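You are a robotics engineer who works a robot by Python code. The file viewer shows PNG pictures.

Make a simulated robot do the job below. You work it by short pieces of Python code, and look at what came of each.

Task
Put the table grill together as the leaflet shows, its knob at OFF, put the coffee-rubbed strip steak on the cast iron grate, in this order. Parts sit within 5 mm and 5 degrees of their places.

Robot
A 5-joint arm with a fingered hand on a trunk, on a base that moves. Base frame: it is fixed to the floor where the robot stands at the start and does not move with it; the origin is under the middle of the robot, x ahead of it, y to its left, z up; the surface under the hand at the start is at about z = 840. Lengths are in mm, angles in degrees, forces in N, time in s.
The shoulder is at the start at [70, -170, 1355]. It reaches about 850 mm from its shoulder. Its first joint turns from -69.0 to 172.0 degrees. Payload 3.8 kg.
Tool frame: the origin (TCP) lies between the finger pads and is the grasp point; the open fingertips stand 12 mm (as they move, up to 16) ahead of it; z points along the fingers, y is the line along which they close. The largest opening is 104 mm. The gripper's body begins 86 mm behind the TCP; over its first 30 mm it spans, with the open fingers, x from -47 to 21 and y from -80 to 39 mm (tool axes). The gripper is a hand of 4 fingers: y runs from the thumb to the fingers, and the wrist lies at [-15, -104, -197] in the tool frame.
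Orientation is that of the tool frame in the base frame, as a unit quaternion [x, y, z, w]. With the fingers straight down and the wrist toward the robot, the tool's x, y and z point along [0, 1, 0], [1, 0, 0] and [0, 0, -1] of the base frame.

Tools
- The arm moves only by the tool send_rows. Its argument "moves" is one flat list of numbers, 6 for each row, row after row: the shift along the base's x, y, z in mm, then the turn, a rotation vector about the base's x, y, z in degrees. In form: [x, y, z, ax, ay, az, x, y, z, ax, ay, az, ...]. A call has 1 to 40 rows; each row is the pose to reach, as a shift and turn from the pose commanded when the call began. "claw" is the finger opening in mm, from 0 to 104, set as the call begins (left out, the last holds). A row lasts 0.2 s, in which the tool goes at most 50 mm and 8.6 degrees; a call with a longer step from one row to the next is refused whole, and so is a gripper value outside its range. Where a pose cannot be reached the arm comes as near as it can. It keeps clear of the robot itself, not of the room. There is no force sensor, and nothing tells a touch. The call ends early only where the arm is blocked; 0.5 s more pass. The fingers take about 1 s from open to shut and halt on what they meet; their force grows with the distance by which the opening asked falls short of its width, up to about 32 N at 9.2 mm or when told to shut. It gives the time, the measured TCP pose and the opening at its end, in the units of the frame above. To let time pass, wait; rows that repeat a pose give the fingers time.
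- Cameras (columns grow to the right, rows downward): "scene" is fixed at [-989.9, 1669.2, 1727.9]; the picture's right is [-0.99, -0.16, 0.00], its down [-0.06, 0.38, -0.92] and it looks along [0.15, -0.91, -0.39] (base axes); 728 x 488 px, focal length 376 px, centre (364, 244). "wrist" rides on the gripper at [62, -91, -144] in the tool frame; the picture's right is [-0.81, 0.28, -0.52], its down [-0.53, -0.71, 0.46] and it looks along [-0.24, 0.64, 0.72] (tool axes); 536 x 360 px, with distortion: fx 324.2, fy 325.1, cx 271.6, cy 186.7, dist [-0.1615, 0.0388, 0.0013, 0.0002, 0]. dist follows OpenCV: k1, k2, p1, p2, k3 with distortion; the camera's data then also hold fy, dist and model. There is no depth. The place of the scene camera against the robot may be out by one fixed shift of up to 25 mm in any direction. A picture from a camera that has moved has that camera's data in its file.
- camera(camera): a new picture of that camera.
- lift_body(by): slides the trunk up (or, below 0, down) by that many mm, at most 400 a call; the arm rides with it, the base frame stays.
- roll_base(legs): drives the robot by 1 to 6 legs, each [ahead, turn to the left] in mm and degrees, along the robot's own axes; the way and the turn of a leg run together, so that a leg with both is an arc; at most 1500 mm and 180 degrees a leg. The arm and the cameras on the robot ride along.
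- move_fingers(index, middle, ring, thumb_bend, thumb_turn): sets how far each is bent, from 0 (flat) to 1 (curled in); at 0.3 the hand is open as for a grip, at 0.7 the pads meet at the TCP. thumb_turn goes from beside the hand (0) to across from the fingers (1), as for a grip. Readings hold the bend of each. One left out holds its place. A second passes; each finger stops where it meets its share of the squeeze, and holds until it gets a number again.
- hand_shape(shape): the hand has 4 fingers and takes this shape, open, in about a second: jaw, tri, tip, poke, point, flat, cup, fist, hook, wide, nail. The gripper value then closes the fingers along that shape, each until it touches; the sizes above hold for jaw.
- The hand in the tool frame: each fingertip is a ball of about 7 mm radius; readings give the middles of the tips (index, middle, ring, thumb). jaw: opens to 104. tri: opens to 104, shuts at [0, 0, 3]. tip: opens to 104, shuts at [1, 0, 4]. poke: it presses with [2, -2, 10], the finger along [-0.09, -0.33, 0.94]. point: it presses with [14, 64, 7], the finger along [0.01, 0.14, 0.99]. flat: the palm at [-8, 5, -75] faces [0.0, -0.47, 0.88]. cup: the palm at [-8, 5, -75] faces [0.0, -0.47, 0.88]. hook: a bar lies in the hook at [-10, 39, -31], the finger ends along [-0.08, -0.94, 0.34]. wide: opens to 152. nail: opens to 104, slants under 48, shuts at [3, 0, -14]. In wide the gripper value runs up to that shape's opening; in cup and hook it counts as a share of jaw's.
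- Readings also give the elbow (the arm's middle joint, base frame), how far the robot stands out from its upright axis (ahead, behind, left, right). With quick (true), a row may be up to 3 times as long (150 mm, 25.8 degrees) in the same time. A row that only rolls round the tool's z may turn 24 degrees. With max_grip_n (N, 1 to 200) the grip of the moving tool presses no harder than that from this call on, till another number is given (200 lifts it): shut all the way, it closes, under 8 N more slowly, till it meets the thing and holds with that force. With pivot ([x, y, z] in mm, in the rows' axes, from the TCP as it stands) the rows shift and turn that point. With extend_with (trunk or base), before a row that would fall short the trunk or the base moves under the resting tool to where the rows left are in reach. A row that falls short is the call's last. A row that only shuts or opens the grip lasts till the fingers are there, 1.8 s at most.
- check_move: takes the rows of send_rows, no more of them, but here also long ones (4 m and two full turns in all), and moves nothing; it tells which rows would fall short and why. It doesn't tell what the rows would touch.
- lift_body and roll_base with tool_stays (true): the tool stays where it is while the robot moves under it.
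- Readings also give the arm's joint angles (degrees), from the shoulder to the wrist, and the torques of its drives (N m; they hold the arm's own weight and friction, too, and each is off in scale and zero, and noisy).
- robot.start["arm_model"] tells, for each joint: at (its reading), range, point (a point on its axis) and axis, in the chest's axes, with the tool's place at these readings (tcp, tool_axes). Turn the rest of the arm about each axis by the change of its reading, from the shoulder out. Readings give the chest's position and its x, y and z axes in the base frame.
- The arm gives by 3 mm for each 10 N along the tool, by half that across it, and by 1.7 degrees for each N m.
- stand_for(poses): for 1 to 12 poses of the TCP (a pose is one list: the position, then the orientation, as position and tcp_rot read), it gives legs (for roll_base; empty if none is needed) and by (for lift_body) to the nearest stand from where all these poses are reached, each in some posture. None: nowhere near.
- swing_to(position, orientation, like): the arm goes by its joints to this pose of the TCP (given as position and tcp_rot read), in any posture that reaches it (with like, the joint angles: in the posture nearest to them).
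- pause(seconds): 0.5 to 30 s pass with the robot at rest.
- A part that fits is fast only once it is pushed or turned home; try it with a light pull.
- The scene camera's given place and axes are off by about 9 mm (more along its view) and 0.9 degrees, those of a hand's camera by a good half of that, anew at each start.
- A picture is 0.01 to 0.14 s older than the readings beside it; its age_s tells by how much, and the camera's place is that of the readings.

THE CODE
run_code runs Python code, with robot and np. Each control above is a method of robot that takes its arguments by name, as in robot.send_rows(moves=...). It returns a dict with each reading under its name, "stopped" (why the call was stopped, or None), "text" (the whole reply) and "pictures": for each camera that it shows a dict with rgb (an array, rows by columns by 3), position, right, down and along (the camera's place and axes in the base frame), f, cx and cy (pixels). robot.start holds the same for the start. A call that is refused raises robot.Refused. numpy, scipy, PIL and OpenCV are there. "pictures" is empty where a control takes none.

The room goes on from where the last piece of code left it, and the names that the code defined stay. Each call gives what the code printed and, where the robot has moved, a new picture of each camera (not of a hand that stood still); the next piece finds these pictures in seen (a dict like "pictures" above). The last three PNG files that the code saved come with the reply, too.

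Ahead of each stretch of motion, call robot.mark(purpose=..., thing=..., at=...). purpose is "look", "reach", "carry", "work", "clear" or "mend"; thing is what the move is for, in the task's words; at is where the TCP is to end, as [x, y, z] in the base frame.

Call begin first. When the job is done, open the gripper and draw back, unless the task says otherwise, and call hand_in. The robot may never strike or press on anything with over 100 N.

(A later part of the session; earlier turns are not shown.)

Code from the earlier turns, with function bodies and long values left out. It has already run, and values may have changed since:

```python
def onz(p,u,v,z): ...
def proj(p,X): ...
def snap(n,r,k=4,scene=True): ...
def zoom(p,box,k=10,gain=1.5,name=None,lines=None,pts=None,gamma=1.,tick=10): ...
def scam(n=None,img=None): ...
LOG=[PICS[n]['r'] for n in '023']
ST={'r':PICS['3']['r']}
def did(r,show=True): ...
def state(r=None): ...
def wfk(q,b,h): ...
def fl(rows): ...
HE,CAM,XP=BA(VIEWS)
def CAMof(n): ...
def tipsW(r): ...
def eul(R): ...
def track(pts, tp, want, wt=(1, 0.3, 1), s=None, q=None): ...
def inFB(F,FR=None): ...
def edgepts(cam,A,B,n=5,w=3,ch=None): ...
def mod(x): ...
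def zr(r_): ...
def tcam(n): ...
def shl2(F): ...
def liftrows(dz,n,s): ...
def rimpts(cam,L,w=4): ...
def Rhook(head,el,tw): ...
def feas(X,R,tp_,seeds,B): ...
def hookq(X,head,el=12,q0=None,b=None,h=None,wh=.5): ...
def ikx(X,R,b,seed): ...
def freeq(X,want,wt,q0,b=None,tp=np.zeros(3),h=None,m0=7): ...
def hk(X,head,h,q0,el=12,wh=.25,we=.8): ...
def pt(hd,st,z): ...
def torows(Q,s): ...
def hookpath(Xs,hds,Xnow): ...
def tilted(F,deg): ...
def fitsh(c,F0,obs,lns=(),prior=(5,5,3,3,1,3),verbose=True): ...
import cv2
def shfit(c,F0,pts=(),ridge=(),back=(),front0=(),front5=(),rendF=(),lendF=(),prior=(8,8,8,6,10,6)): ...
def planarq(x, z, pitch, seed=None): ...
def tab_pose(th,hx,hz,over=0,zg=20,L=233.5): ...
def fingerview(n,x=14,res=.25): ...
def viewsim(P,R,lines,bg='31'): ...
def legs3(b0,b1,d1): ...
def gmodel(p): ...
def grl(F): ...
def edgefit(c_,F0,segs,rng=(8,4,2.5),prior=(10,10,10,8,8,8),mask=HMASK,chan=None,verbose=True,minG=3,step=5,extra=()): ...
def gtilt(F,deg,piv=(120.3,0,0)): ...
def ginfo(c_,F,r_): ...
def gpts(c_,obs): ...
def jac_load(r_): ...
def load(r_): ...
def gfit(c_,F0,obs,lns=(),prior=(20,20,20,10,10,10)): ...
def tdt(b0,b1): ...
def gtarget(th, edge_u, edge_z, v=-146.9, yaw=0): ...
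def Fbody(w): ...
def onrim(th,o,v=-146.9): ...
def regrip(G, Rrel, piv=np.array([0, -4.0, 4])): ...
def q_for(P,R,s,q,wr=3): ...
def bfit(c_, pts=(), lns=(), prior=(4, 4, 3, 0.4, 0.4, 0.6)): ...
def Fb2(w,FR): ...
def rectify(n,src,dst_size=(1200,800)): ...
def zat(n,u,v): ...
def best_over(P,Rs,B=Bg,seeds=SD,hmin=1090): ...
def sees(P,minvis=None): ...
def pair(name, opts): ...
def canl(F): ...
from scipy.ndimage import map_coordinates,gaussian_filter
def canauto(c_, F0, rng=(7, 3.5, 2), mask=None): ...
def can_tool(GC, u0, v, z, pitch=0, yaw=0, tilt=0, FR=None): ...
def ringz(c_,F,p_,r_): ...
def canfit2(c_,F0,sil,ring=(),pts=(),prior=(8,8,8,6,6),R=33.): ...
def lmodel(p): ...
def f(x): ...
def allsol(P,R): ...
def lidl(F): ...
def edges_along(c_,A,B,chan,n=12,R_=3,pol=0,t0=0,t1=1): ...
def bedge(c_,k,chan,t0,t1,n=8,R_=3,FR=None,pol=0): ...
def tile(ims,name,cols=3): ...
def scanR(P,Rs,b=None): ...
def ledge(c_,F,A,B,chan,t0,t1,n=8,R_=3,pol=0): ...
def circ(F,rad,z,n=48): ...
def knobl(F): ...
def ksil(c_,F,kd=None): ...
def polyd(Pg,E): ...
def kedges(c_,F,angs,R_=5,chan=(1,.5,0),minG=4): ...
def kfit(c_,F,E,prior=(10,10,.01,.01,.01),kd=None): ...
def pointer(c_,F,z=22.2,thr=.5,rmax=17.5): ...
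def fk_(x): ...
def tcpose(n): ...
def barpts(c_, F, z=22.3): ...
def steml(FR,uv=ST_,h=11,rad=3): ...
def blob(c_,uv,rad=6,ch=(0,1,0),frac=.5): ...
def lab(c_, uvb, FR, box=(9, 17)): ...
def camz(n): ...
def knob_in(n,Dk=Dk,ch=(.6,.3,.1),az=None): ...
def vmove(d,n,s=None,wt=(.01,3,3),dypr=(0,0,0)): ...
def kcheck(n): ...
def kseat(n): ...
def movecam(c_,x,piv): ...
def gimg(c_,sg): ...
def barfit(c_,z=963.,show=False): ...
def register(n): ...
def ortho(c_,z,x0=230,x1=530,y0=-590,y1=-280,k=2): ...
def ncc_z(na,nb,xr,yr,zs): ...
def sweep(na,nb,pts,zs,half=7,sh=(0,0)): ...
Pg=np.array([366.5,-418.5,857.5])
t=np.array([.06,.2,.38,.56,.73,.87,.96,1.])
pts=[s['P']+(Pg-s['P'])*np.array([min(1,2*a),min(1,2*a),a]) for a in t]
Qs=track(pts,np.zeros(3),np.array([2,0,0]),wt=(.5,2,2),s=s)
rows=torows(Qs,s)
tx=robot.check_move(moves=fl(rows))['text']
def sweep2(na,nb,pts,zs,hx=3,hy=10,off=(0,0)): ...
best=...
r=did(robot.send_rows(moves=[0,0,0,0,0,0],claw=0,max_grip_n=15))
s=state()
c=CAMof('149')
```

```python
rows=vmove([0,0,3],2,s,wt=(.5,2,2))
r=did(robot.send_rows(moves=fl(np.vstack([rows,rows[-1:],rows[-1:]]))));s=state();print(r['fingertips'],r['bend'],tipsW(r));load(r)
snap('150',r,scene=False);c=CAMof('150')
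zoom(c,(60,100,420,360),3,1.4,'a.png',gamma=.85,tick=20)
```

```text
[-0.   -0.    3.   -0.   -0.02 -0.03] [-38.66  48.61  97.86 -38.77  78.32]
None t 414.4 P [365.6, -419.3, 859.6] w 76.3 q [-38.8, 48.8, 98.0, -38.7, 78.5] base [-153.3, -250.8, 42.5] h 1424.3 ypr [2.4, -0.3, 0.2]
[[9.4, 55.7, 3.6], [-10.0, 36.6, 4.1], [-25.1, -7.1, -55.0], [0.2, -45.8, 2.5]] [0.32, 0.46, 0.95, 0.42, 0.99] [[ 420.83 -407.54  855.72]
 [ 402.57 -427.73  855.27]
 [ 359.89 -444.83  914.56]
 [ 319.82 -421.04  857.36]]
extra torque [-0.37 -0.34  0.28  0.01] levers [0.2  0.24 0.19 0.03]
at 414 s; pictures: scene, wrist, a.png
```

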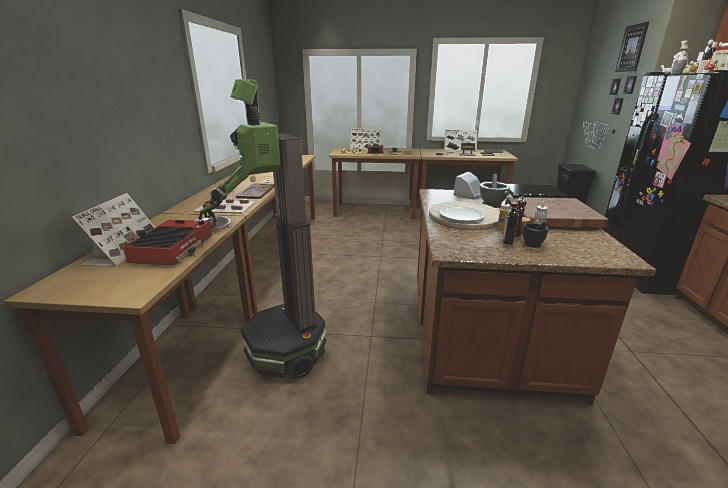

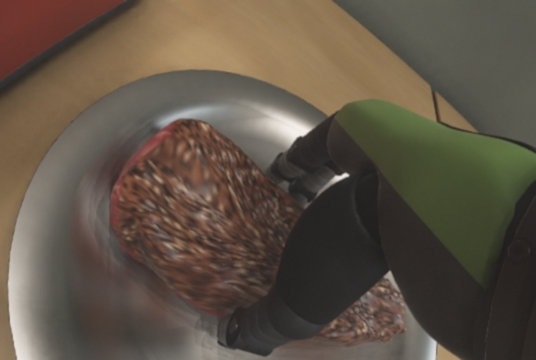

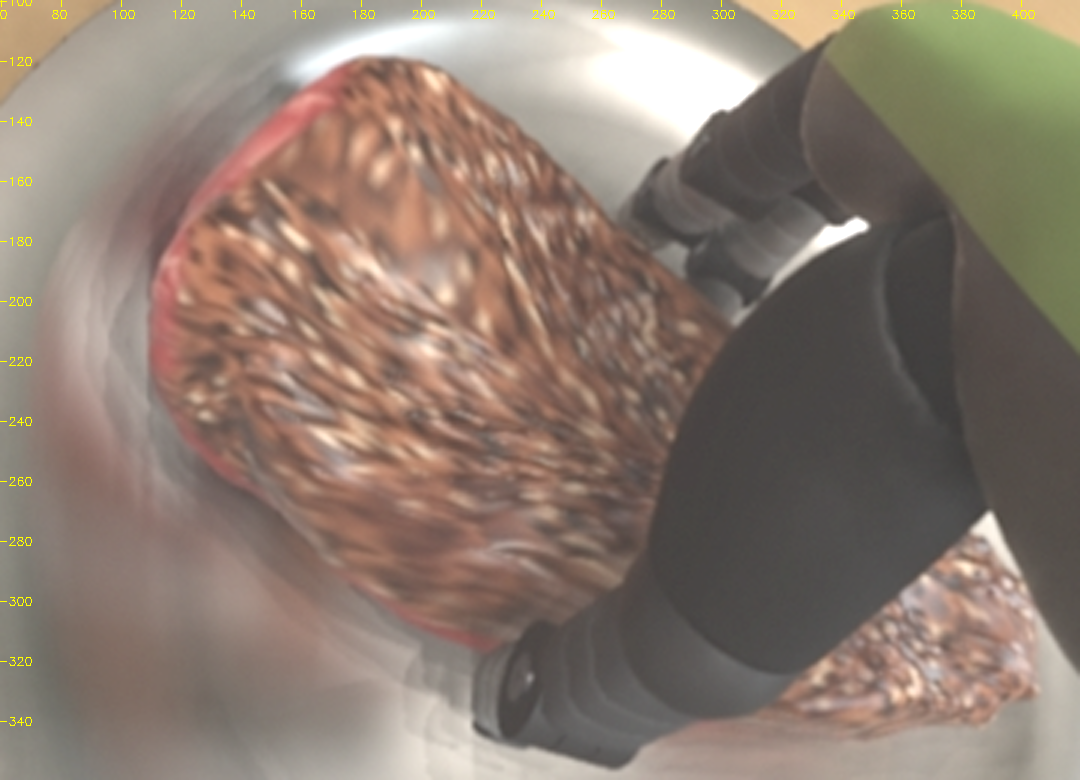

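```python
robot.mark(purpose='mend',thing='coffee-rubbed strip steak',at=[366,-419,860])
r=did(robot.move_fingers(index=.7));s=state();print(r['fingertips'],r['bend'],tipsW(r));load(r)
snap('151',r,scene=False);c=CAMof('151')
zoom(c,(60,100,420,360),3,1.4,'a.png',gamma=.85,tick=20)
```

```text
None t 415.7 P [365.8, -419.1, 859.7] w 67.6 q [-38.8, 48.8, 98.0, -38.7, 78.6] base [-153.3, -250.8, 42.5] h 1424.3 ypr [2.4, -0.3, 0.2]
[[7.8, 34.3, 8.2], [-8.9, 32.7, 3.9], [-25.1, -7.1, -55.0], [-0.5, -48.0, 1.7]] [0.46, 0.5, 0.95, 0.41, 0.99] [[ 399.69 -409.83  851.33]
 [ 398.83 -426.59  855.59]
 [ 360.09 -444.63  914.66]
 [ 317.86 -421.63  858.27]]
extra torque [-0.41 -0.39  0.08  0.06] levers [0.2  0.24 0.19 0.03]
at 416 s; pictures: scene, wrist, a.png
```

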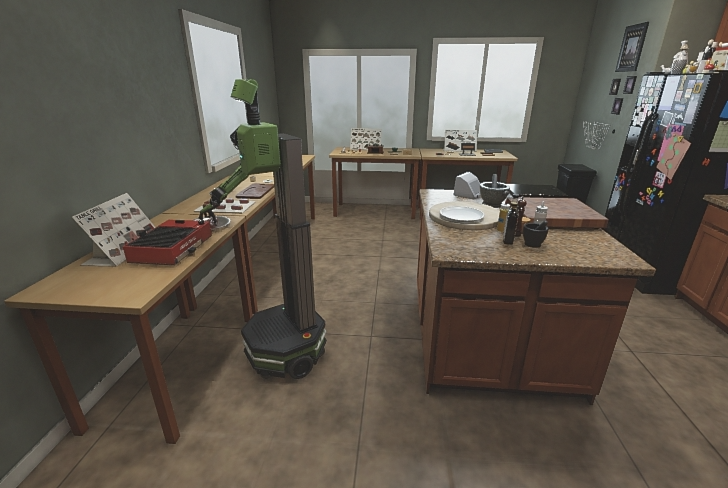

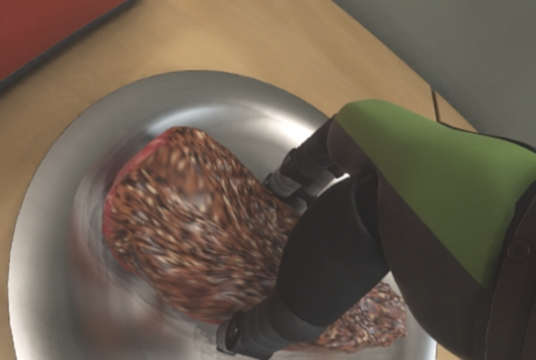

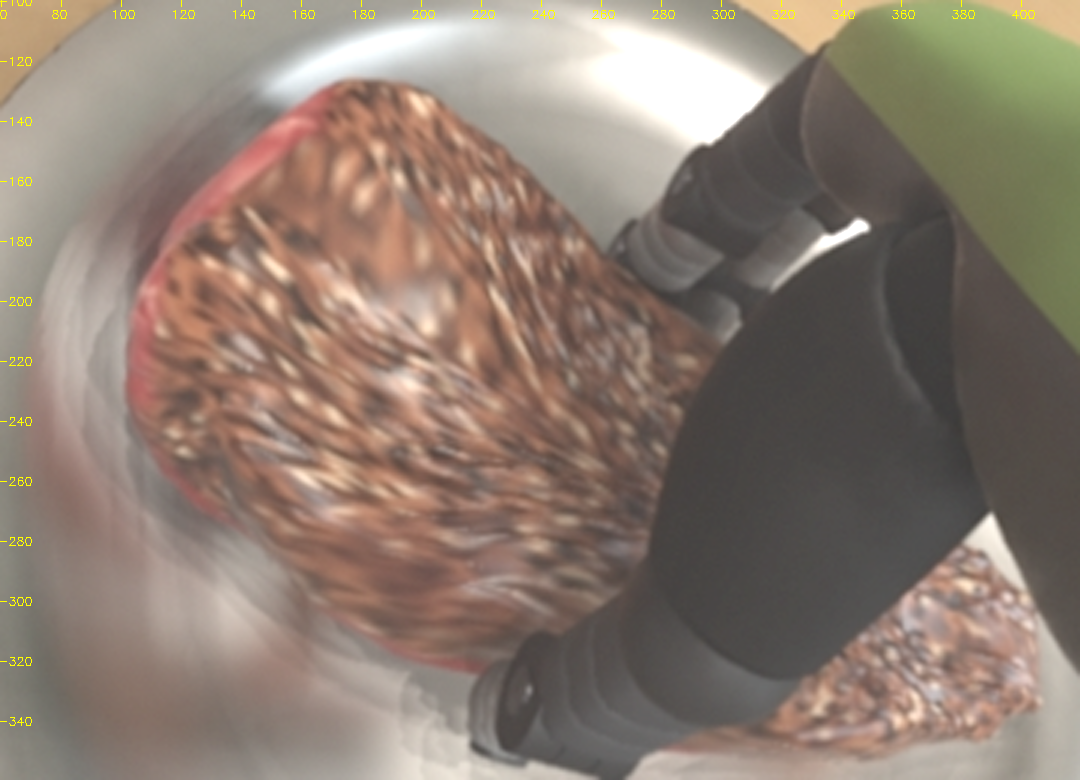

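```python
robot.mark(purpose='carry',thing='coffee-rubbed strip steak',at=[370,-5,957])
s=state();Pl0=s['P'].copy();Rl0=s['R'].copy()
Qs=track([s['P']+[0,0,z] for z in(3,9,17,25,30)],np.zeros(3),eul(s['R']),wt=(.5,2,2),s=s);rows=torows(Qs,s)
r=did(robot.send_rows(moves=fl(rows)));s=state();print(r['fingertips'],r['bend']);load(r)
snap('152',r,scene=False);c=CAMof('152')
tile([zoom(CAM[n],(60,100,420,360),2,1.4,None,gamma=.85,tick=20) for n in('151','152')],'a.png',2)
```

```text
None t 417.2 P [368.8, -417.9, 890.2] w 61.8 q [-43.5, 55.8, 103.9, -41.9, 86.4] base [-153.3, -250.8, 42.5] h 1424.3 ypr [2.4, -0.2, 0.1]
[[7.4, 26.7, 7.1], [-9.2, 32.3, 3.5], [-25.1, -7.1, -55.0], [-0.5, -48.9, 2.2]] [0.51, 0.51, 0.95, 0.41, 0.99]
extra torque [0.44 0.02 0.31 0.15] levers [0.2  0.22 0.16 0.02]
at 417 s; pictures: scene, wrist, a.png
```

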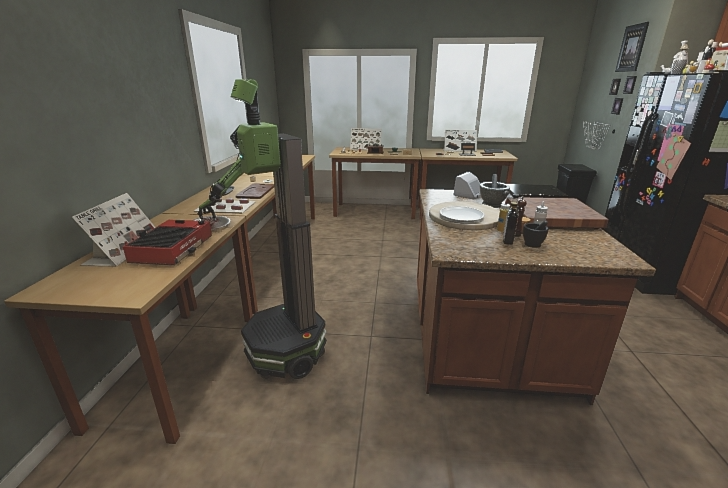

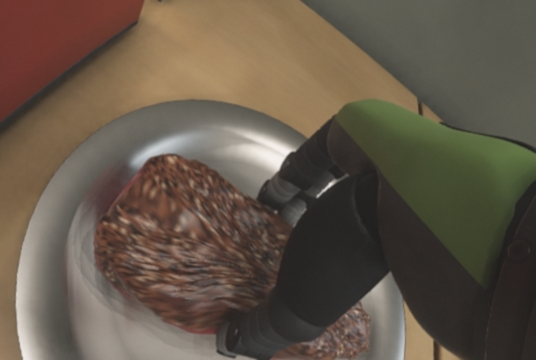

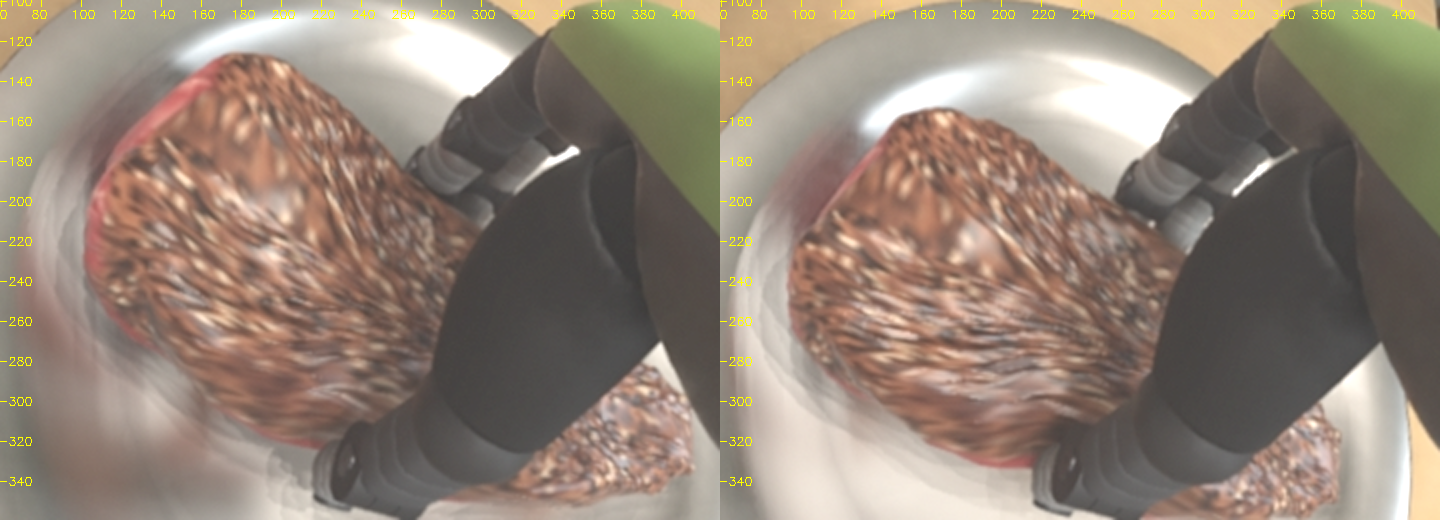

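```python
ca,cb=CAM['151'],CAM['152']
ga=cv2.cvtColor(ca['rgb'],cv2.COLOR_RGB2GRAY);gb=cv2.cvtColor(cb['rgb'],cv2.COLOR_RGB2GRAY)
def trackpt(ca,cb,uv,z0=875,zs=np.arange(-6,36,1.),half=6):
    X0=onz(ca,*uv,z0);U,V=np.meshgrid(np.arange(-half,half+.1,.6),np.arange(-half,half+.1,.6));P_=np.c_[U.ravel(),V.ravel(),np.zeros(U.size)]
    f=lambda c_:gaussian_filter(c_['rgb'].astype(float).mean(2),.8)-gaussian_filter(c_['rgb'].astype(float).mean(2),5)
    a=map_coordinates(f(ca),proj(ca,X0+P_)[:,::-1].T,order=1);g=f(cb);best=(-1,)
    for dz in zs:
        for dx in np.arange(-8,8.1,1.):
            b=map_coordinates(g,proj(cb,X0+P_+[dx,0,dz])[:,::-1].T,order=1);v=np.corrcoef(a,b)[0,1]
            if v>best[0]: best=(round(float(v),2),float(dx),float(dz))
    return X0.round(),best
for uv in((130,240),(150,190),(185,160),(170,240),(215,215),(240,250),(262,215),(255,270),(230,295),(380,315),(350,330)): print(uv,trackpt(ca,cb,uv))
sc=robot.camera(camera='scene')['pictures']['scene']
zoom(sc,(180,190,250,245),14,1.3,'a.png',tick=0)
```

```text
(130, 240) (array([ 326., -358.,  875.]), (0.41, 8.0, 1.0))
(150, 190) (array([ 350., -353.,  875.]), (0.29, -3.0, 35.0))
(185, 160) (array([ 375., -357.,  875.]), (0.33, -8.0, 5.0))
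(170, 240) (array([ 335., -372.,  875.]), (0.31, 8.0, 20.0))
(215, 215) (array([ 358., -384.,  875.]), (0.28, 7.0, 35.0))
(240, 250) (array([ 349., -403.,  875.]), (0.67, 4.0, 9.0))
(262, 215) (array([ 374., -406.,  875.]), (0.27, 3.0, 31.0))
(255, 270) (array([ 345., -413.,  875.]), (0.66, 3.0, 16.0))
(230, 295) (array([ 328., -407.,  875.]), (0.47, 3.0, 1.0))
(380, 315) (array([ 361., -496.,  875.]), (0.56, -4.0, 8.0))
(350, 330) (array([ 343., -476.,  875.]), (0.51, -3.0, 15.0))
at 417 s; pictures: a.png
```

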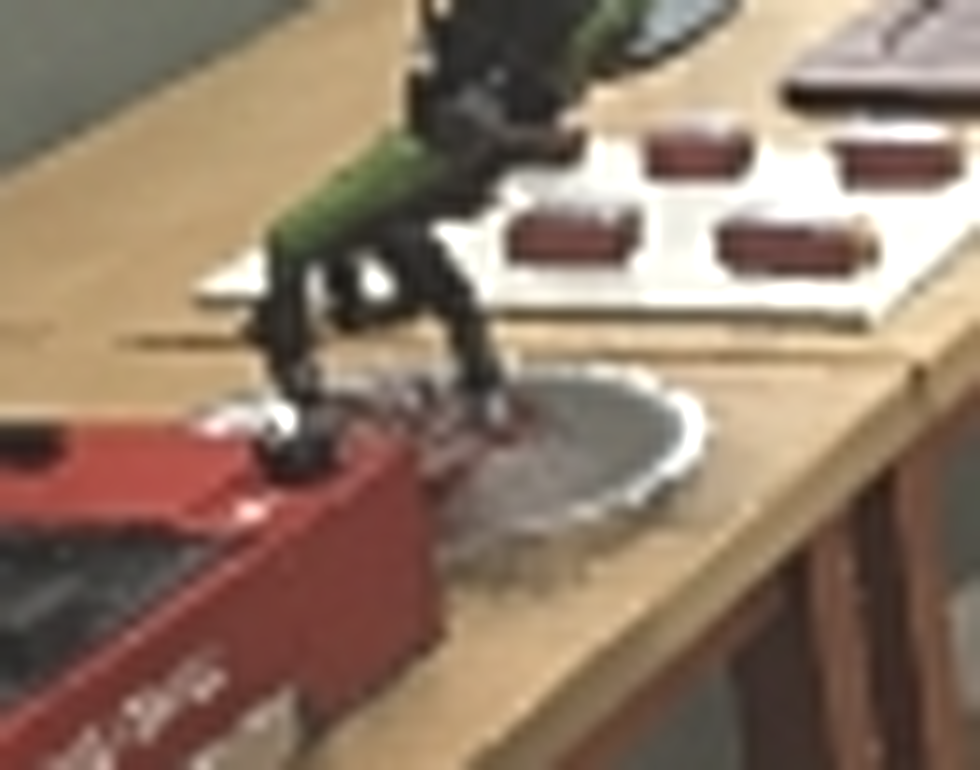

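```python
a1=ortho(ca,875,x0=300,x1=430,y0=-530,y1=-320,k=4);a2=ortho(cb,875,x0=300,x1=430,y0=-530,y1=-320,k=4);a3=ortho(cb,890,x0=300,x1=430,y0=-530,y1=-320,k=4);a4=ortho(cb,905,x0=300,x1=430,y0=-530,y1=-320,k=4)
for a,t_ in((a1,'before z875'),(a2,'after z875'),(a3,'after z890'),(a4,'after z905')): cv2.putText(a,t_,(300,510),0,.8,(255,255,0),2)
tile([a1,a2,a3,a4],'a.png',2);print(ca['position'],cb['position'],tipsW(r))
```

```text
[ 275.21 -364.44 1007.29] [ 276.85 -363.39 1037.04] [[ 395.13 -409.36  883.  ]
 [ 401.45 -425.72  886.55]
 [ 363.01 -443.35  945.19]
 [ 319.96 -420.47  888.21]]
at 417 s; pictures: a.png
```

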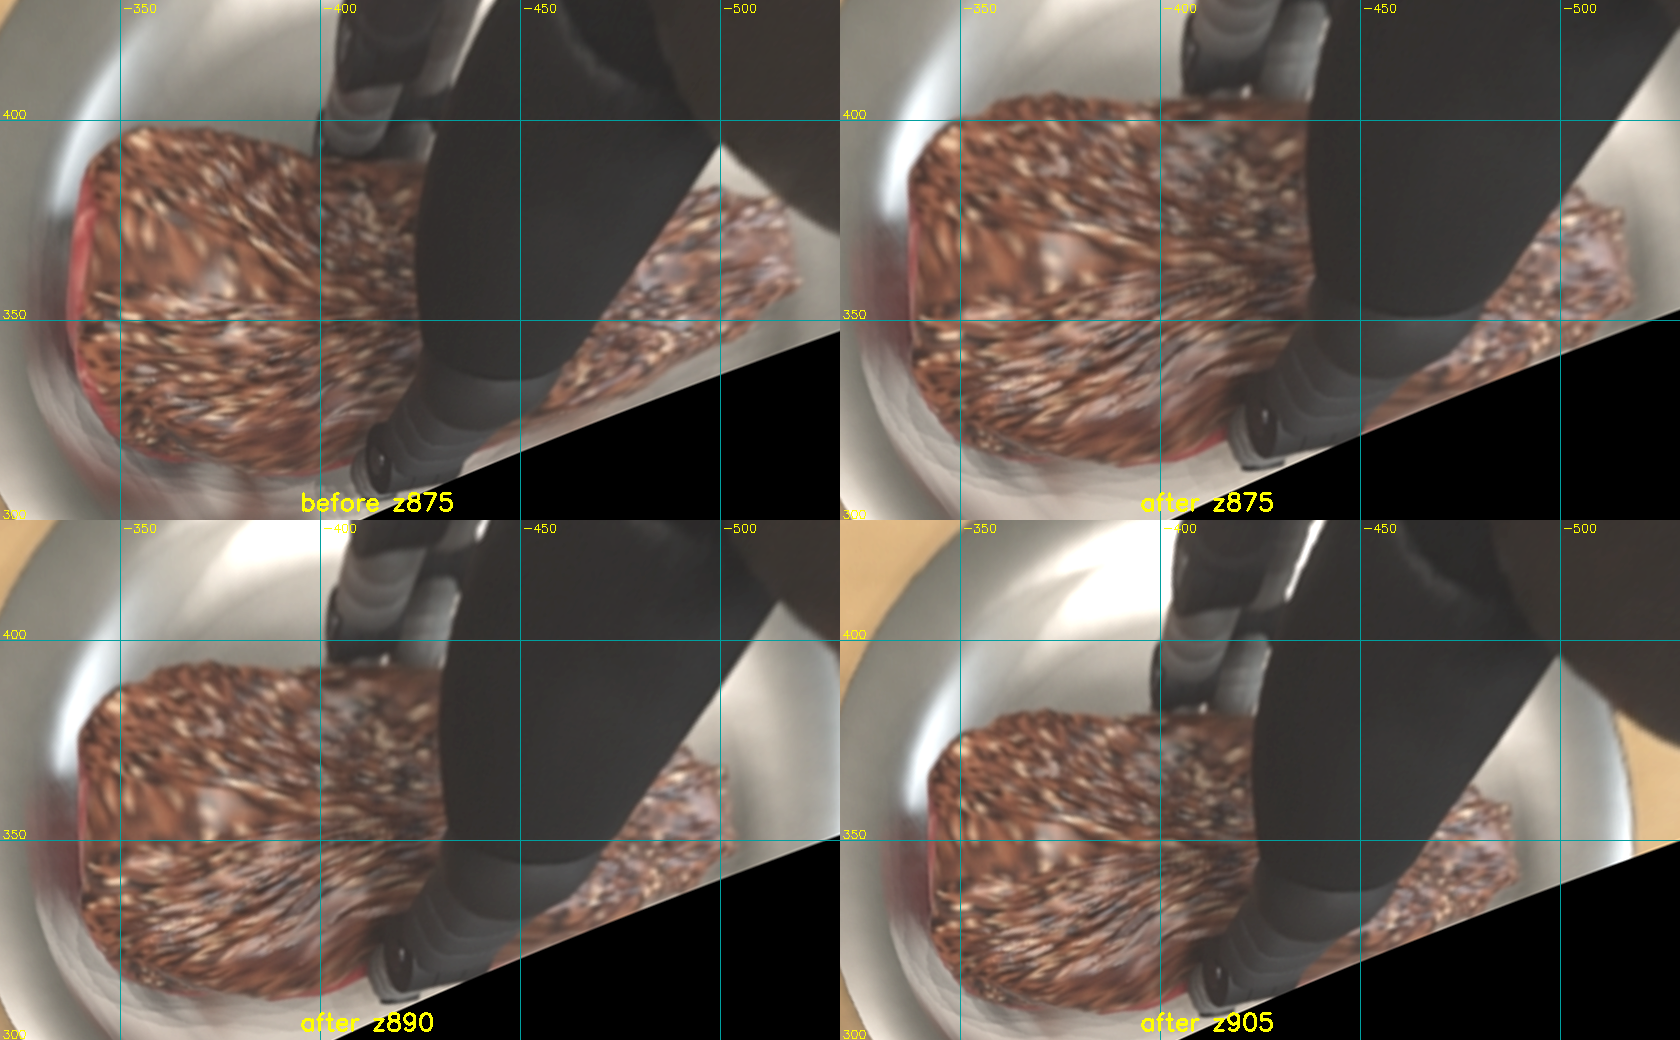

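```python
r=did(robot.lift_body(by=60));s=state();print(r['fingertips'],r['bend']);load(r)
snap('153',r);c=CAMof('153')
tile([zoom(CAM[n],(60,100,420,360),2,1.4,None,gamma=.85,tick=20) for n in('152','153')],'a.png',2)
sc=scam('153')
zoom(sc,(180,180,250,240),14,1.3,'b.png',tick=0,pts=list(tipsW(r)))
```

```text
None t 418.5 P [368.3, -418.4, 950.8] w 48.4 q [-43.7, 56.1, 104.1, -41.9, 86.8] base [-153.3, -250.8, 42.5] h 1482.5 ypr [2.4, -0.2, 0.1]
[[6.9, 17.0, 7.3], [-9.2, 32.3, 3.5], [-25.1, -7.1, -55.0], [0.4, -45.8, 2.7]] [0.58, 0.51, 0.95, 0.43, 0.99]
extra torque [-0.36 -0.11  0.08 -0.08] levers [0.2  0.22 0.16 0.02]
at 419 s; pictures: scene, wrist, a.png, b.png
```

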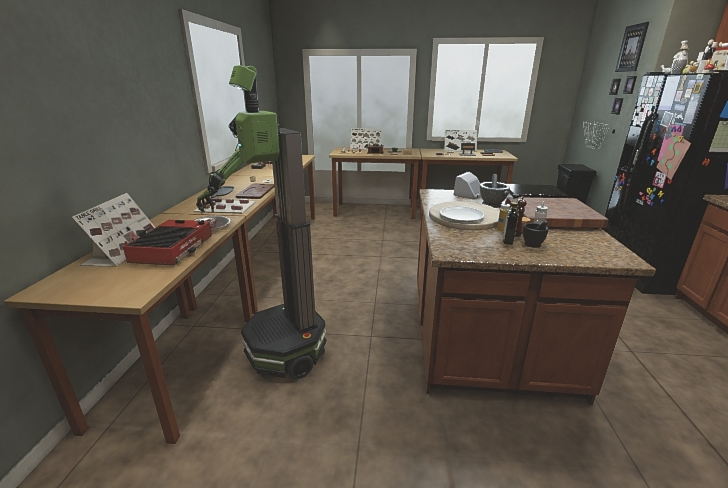

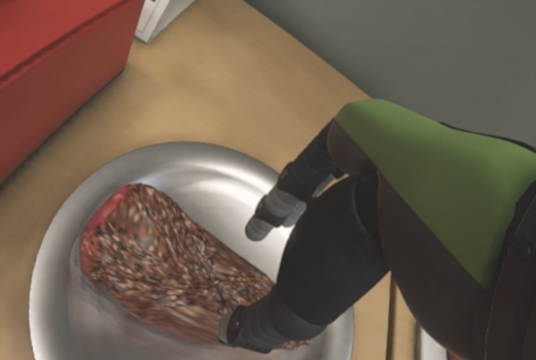

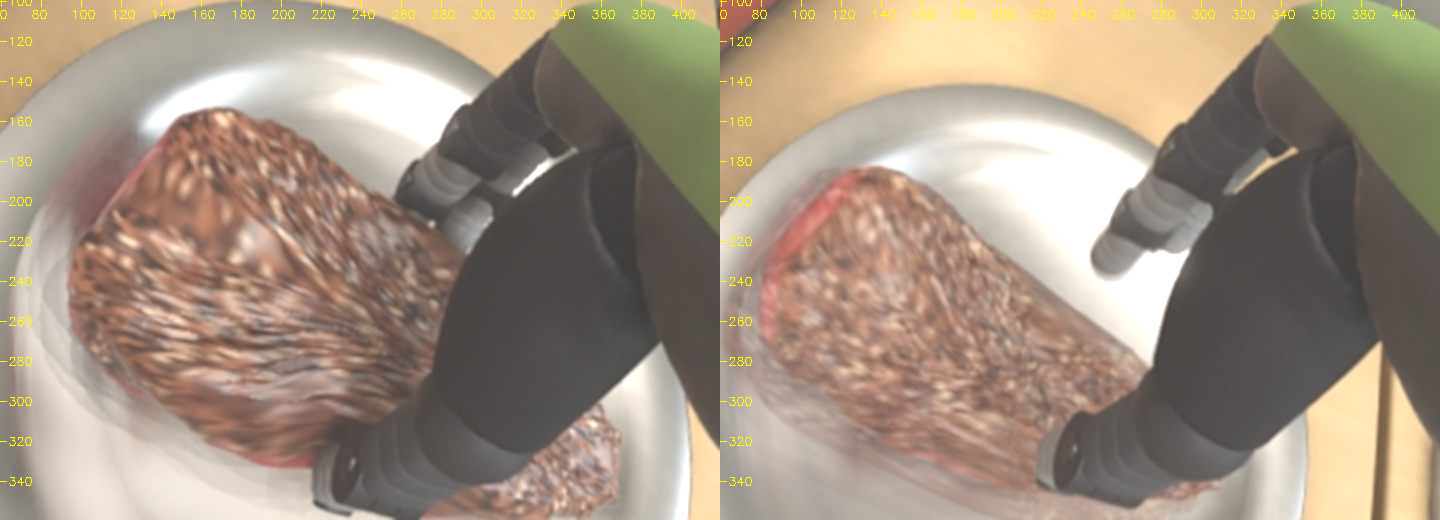

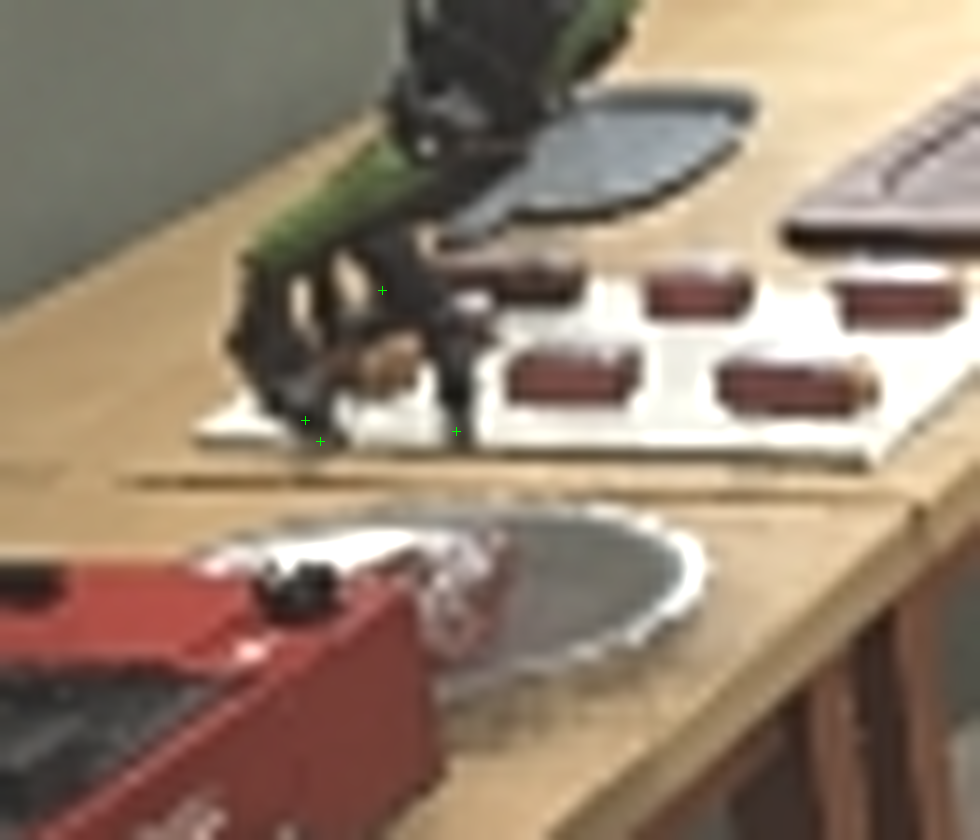

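```python
a1=ortho(c,874,x0=290,x1=440,y0=-540,y1=-310,k=4);a2=ortho(CAM['147'],874,x0=290,x1=440,y0=-540,y1=-310,k=4);tile([a1,a2],'a.png',2)
s=state();Pg=np.array([364,-417,860.5])
t=np.array([.05,.17,.33,.5,.66,.8,.91,.98,1.]);pts=[s['P']+(Pg-s['P'])*np.array([min(1,2*a),min(1,2*a),a]) for a in t]
Qs=track(pts,np.zeros(3),np.array([2,0,0]),wt=(.5,2,2),s=s)
for q in Qs:
    p,m=wfk(q,s['b'],s['h']);print(q,p+s['dP'],eul(s['dR']@m))
```

```text
[-42.73  54.66 103.37 -42.07  85.45] [ 367.87 -418.26  946.28] [ 1.99 -0.24 -0.02]
[-40.99  51.96 101.29 -40.9   82.26] [ 366.84 -417.92  935.45] [ 2.19 -0.33 -0.  ]
[-38.89  48.78  98.36 -39.06  78.36] [ 365.46 -417.48  921.  ] [ 2.63 -0.48  0.03]
[-36.83  45.8   95.08 -36.8   74.54] [ 364.   -417.    905.65] [ 3.28 -0.63  0.08]
[-34.81  43.3   91.65 -34.48  71.28] [ 364.  -417.   891.2] [ 3.79 -0.67  0.13]
[-33.07  41.29  88.51 -32.37  68.62] [ 364.   -417.    878.56] [ 4.23 -0.7   0.17]
[-31.7   39.8   85.95 -30.66  66.64] [ 364.   -417.    868.63] [ 4.57 -0.71  0.2 ]
[-30.81  38.9   84.28 -29.55  65.43] [ 364.   -417.    862.31] [ 4.77 -0.72  0.22]
[-30.56  38.64  83.79 -29.22  65.09] [ 364.  -417.   860.5] [ 4.83 -0.72  0.22]
at 419 s; pictures: a.png
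```

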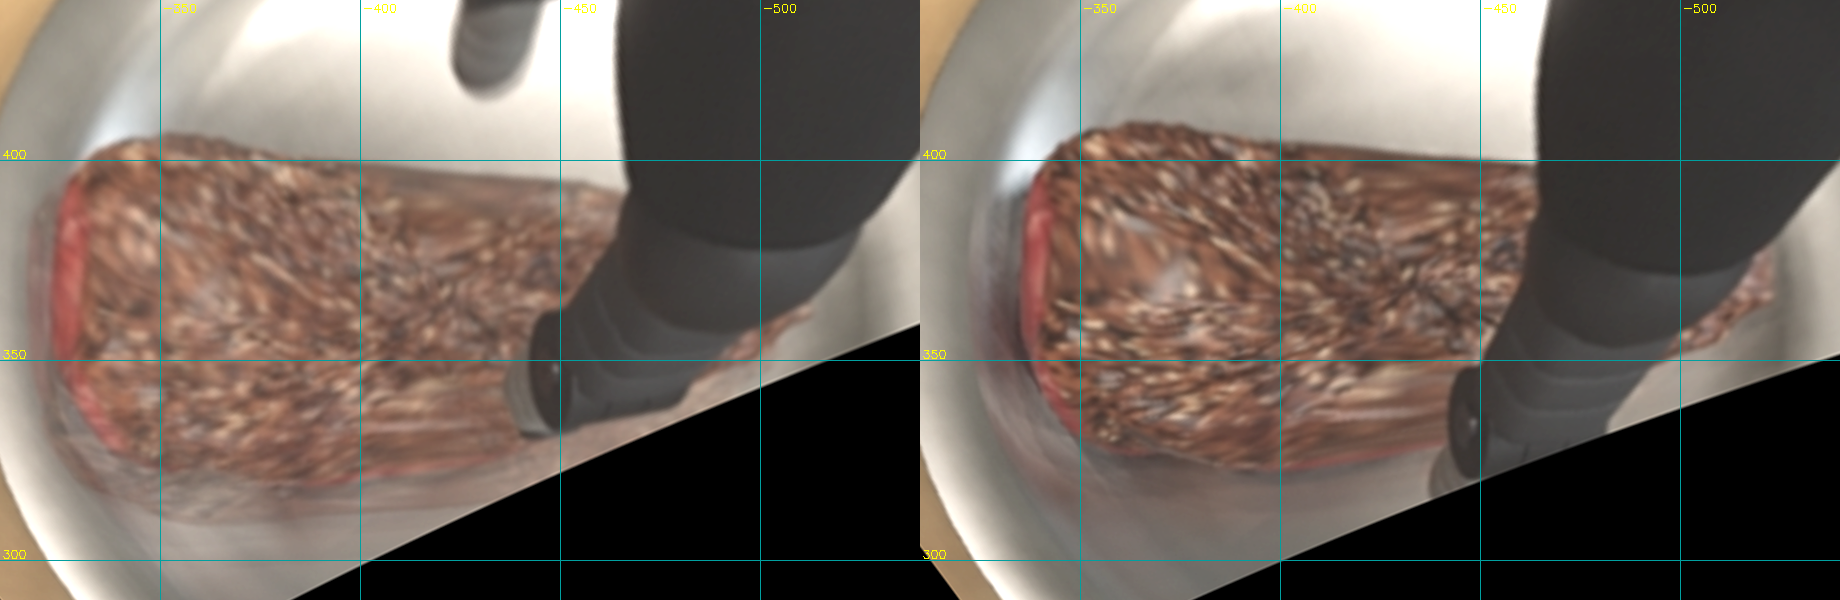

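```python
snap('154',r,scene=False);c=CAMof('154')
a1=ortho(c,874,x0=290,x1=440,y0=-540,y1=-310,k=4);a2=ortho(c,850,x0=290,x1=440,y0=-540,y1=-310,k=4);tile([a1,a2],'a.png',2)
for hh in(1482.5,1450,1424):
    s2=dict(s);s2['h']=hh
    for want in((1,2,0),(1,3,0)):
        q=track([np.array([362,-409,858.5])],np.zeros(3),np.array(want),wt=(.15,2,1),s=s2,q=Qs[-1])[0];p,m=wfk(q,s['b'],hh);print(hh,q,p+s['dP'],eul(s['dR']@m))
```

```text
1482.5 [-31.23  38.39  82.1  -20.93  58.04] [ 362.  -409.   858.5] [13.8   1.79  0.35]
1482.5 [-31.59  38.58  81.29 -17.9   56.35] [ 362.  -409.   858.5] [16.39  2.78  0.42]
1450 [-36.2   43.87  90.06 -24.53  63.47] [ 362.  -409.   858.5] [15.    1.7   0.37]
1450 [-36.71  44.26  89.08 -20.79  61.4 ] [ 362.  -409.   858.5] [18.37  2.67  0.45]
1424 [-40.55  49.54  95.47 -25.7   68.13] [ 362.  -409.   858.5] [17.32  1.52  0.38]
1424 [-41.25  50.21  94.14 -20.85  65.49] [ 362.  -409.   858.5] [21.82  2.5   0.5 ]
at 419 s; pictures: a.png
```

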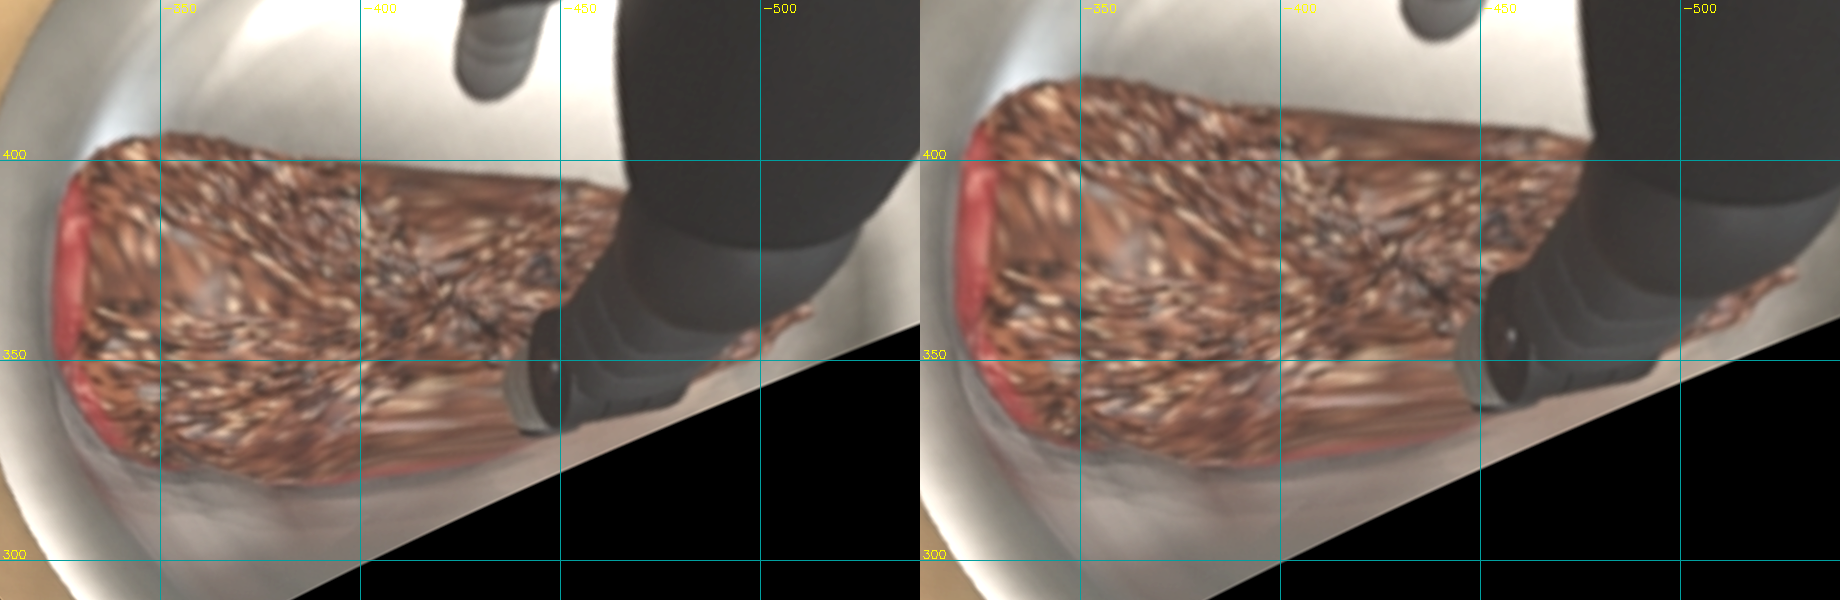

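```python
robot.mark(purpose='mend',thing='coffee-rubbed strip steak',at=[362,-410,859])
s=state();Pg=np.array([362,-410,858.6])
t=np.array([.03,.1,.22,.38,.54,.7,.83,.93,.985,1.]);pts=[s['P']+(Pg-s['P'])*np.array([min(1,2*a),min(1,2*a),a]) for a in t]
Qs=[];q=s['q']
for a,X_ in zip(t,pts):
    q=track([X_],np.zeros(3),np.array([2.4+5.6*a,.5*a,0]),wt=(.5,2,1),s=s,q=q)[0];Qs.append(q)
p,m=wfk(q,s['b'],s['h']);print(q,p+s['dP'],eul(s['dR']@m))
rows=torows(Qs,s);tx=robot.check_move(moves=fl(rows))['text'];assert tx.startswith('every row'),tx
r=did(robot.send_rows(moves=fl(rows),claw=104,max_grip_n=200));s=state();print(r['fingertips'],tipsW(r));load(r)
snap('155',r,scene=False);c=CAMof('155');print(np.round(camz('155'),1),np.round(camz('148'),1),np.round(camz('149'),1))
zoom(c,(60,80,420,360),3,1.4,'a.png',gamma=.85,tick=20)
```

```text
[-30.62  38.1   83.21 -25.79  61.31] [ 362.  -410.   858.6] [9.09 0.27 0.34]
None t 421.3 P [360.1, -411.0, 858.4] w 96.8 q [-30.8, 38.1, 83.2, -25.6, 61.2] base [-153.3, -250.8, 42.5] h 1482.4 ypr [9.2, 0.4, 0.2]
[[8.6, 57.7, 2.7], [-8.9, 59.1, 4.3], [-25.1, -7.1, -55.0], [-0.8, -59.5, 2.3]] [[ 415.69 -393.23  856.16]
 [ 419.89 -410.27  854.5 ]
 [ 356.76 -437.18  913.25]
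 [ 301.52 -421.34  855.66]]
extra torque [ 0.04 -0.09 -0.22  0.05] levers [0.2  0.25 0.22 0.06]
[1003.8 1004.9] [1003.8 1004.7] [1003.9 1004.6]
at 422 s; pictures: scene, wrist, a.png
```

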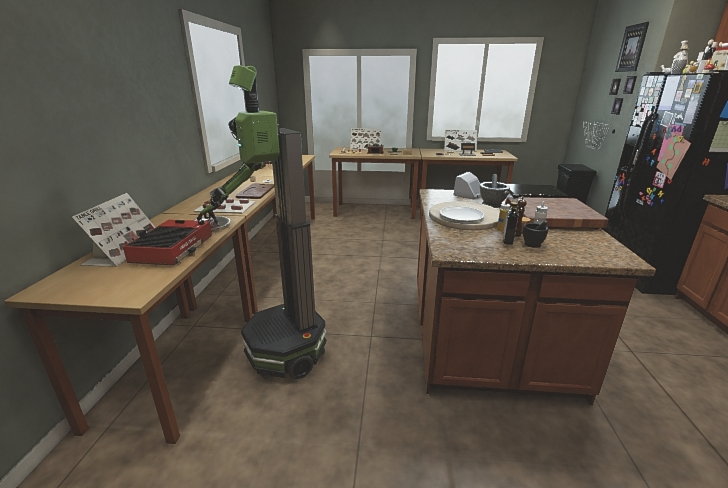

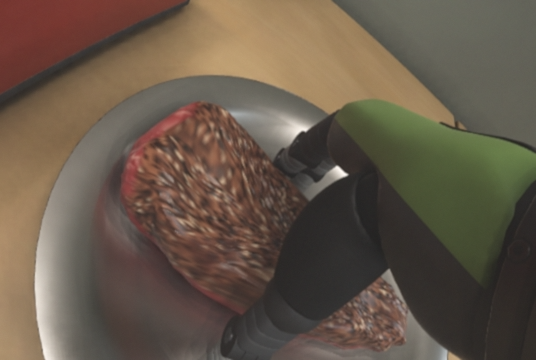

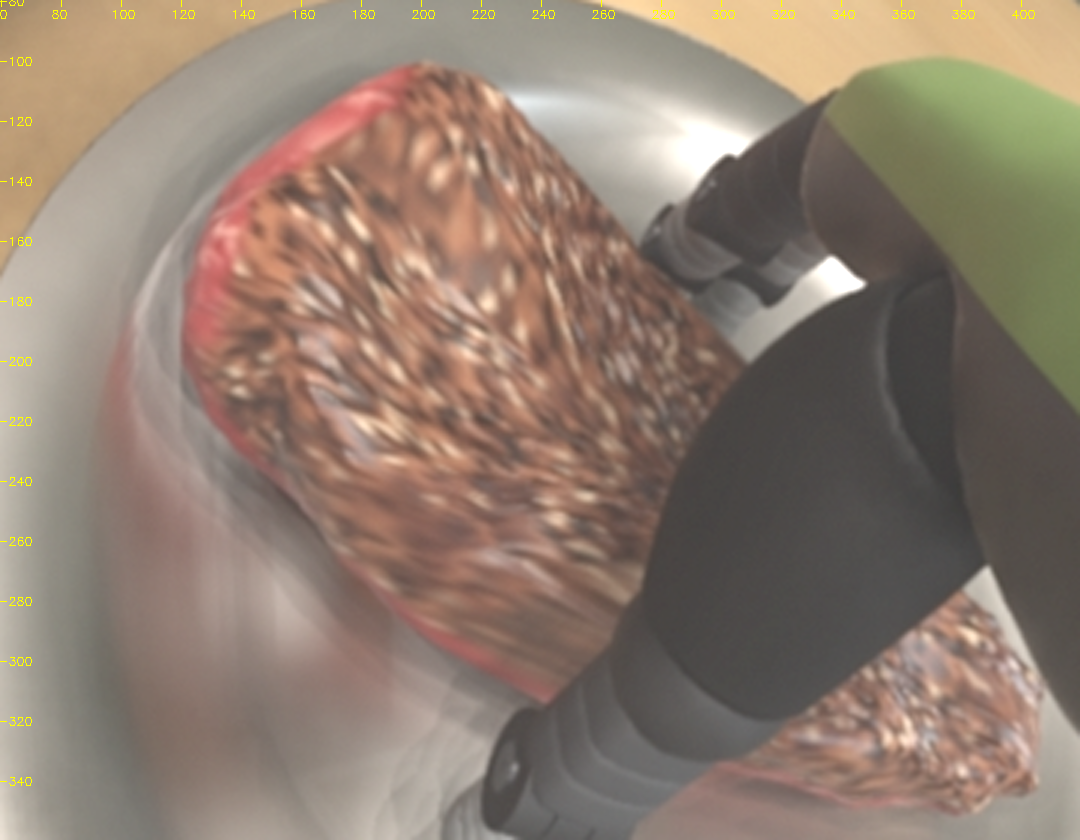

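```python
r=did(robot.send_rows(moves=[0,0,0,0,0,0],claw=0,max_grip_n=26));print(r['fingertips'],r['bend'])
r=did(robot.pause(seconds=.7));s=state();print(r['fingertips'],r['bend'],tipsW(r));load(r)
snap('156',r,scene=False);c=CAMof('156')
zoom(c,(60,80,420,360),3,1.4,'a.png',gamma=.85,tick=20)
```

```text
None t 425.8 P [360.3, -410.5, 858.4] w 66.8 q [-30.8, 38.1, 83.3, -25.8, 61.1] base [-153.3, -250.8, 42.5] h 1482.4 ypr [9.2, 0.3, 0.3]
[[9.1, 45.9, 3.9], [-9.6, 37.7, 4.4], [-25.1, -7.1, -55.0], [0.5, -43.3, 3.2]] [0.4, 0.46, 0.95, 0.45, 0.99]
None t 426.5 P [360.0, -410.4, 857.2] w 62.1 q [-30.8, 38.1, 83.3, -25.8, 61.1] base [-153.3, -250.8, 42.5] h 1482.4 ypr [9.2, 0.3, 0.3]
[[8.4, 42.0, 4.8], [-8.8, 35.3, 3.5], [-25.4, -6.8, -56.3], [-0.4, -38.1, 2.8]] [0.43, 0.48, 0.95, 0.47, 1.0] [[ 400.13 -395.33  852.7 ]
 [ 396.27 -413.39  853.87]
 [ 357.08 -436.9   913.33]
 [ 322.47 -416.9   854.17]]
extra torque [-0.05 -0.17  0.26  0.2 ] levers [0.2  0.25 0.22 0.06]
at 427 s; pictures: scene, wrist, a.png
```

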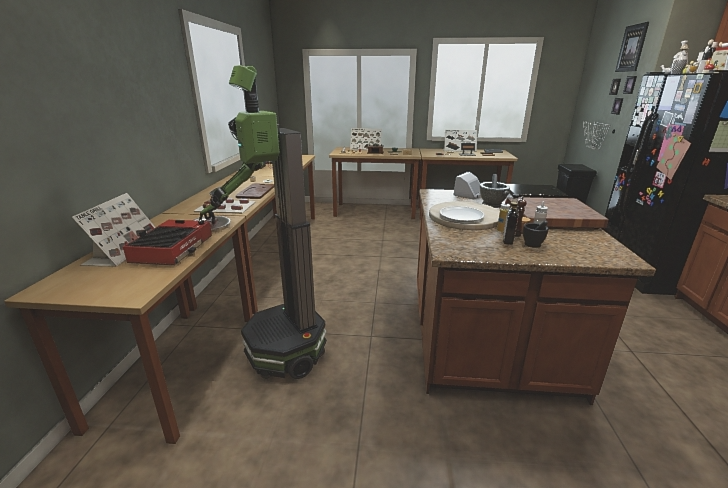

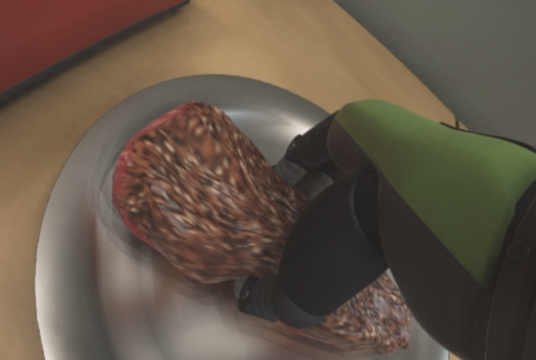

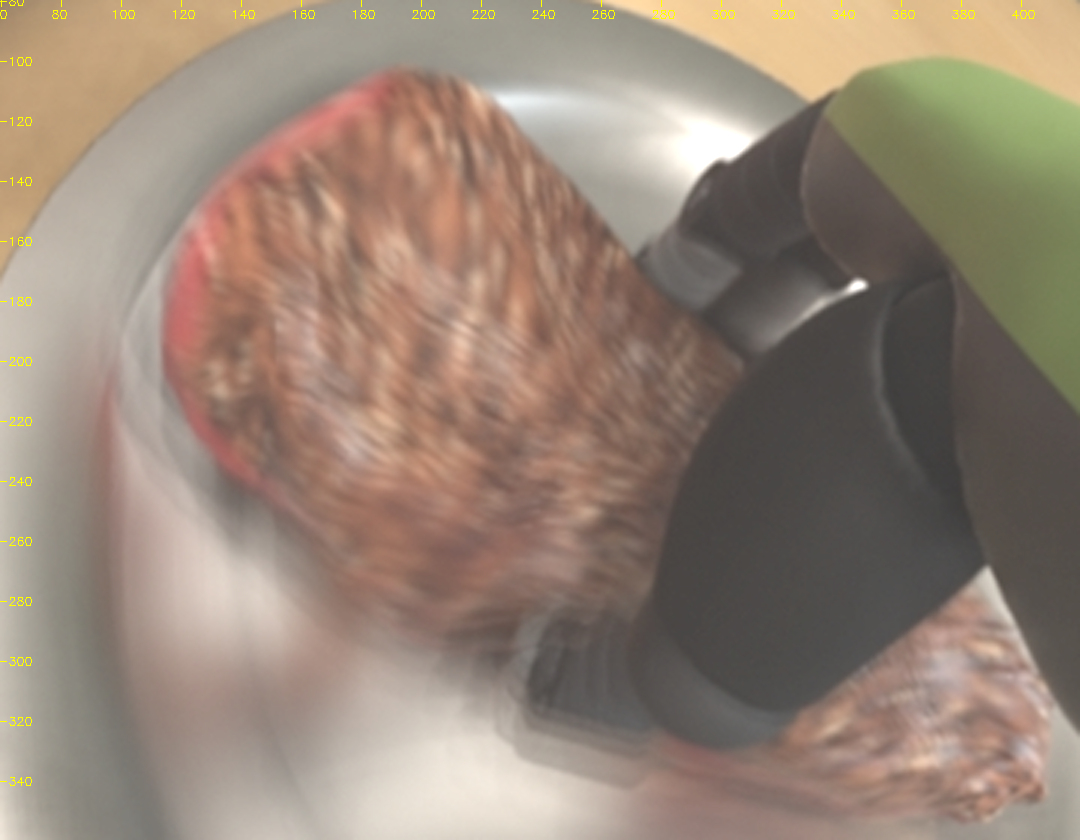

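```python
r=did(robot.camera(camera='wrist'));print(r['fingertips'],r['bend'],r['time_s'])
r=did(robot.camera(camera='wrist'));print(r['fingertips'],r['bend'],r['time_s'],tipsW(r));load(r)
snap('157',r,scene=False,k=2);c=CAMof('157')
zoom(c,(60,80,420,360),3,1.4,'a.png',gamma=.85,tick=20)
```

```text
Traceback (most recent call last):
  File "code355", line 1, in <module>
    r=did(robot.camera(camera='wrist'));print(r['fingertips'],r['bend'],r['time_s'])
  File "code23", line 6, in did
    if show: print(r['stopped'],'t',r['time_s'],'P',r['position'],'w',r['width'],'q',[r['joint angles'][i] for i in JI],'base',r['robot x, y, heading'],'h',r['chest position'][2],'ypr',ypr(TR(r)[1]))
                                    ~^^^^^^^^^^
KeyError: 'time_s'
at 428 s; pictures: none, as the robot has not moved
```

```python
LOG.pop();print(list(ST['r'].keys()))
r=did(robot.pause(seconds=.5));s=state();print(r['fingertips'],r['bend'],tipsW(r));load(r)
snap('157',r,scene=False,k=2);c=CAMof('157')
zoom(c,(60,80,420,360),3,1.4,'a.png',gamma=.85,tick=20)
```

```text
['stopped', 'text', 'taken', 'pictures']
None t 429.0 P [362.2, -411.1, 857.9] w 21.0 q [-30.7, 38.0, 83.2, -25.7, 61.0] base [-153.3, -250.8, 42.5] h 1482.4 ypr [9.2, 0.3, 0.3]
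[[8.3, 18.1, 3.2], [-8.5, 11.0, 2.2], [-24.9, -4.6, -64.8], [2.7, -11.9, 0.7]] [0.63, 0.69, 1.0, 0.62, 1.0] [[ 378.75 -399.98  854.85]
 [ 374.43 -417.71  855.72]
 [ 361.32 -436.81  922.54]
 [ 350.02 -410.34  857.14]]
extra torque [0.71 1.03 0.71 0.22] levers [0.2  0.25 0.22 0.06]
at 429 s; pictures: scene, wrist, a.png
```

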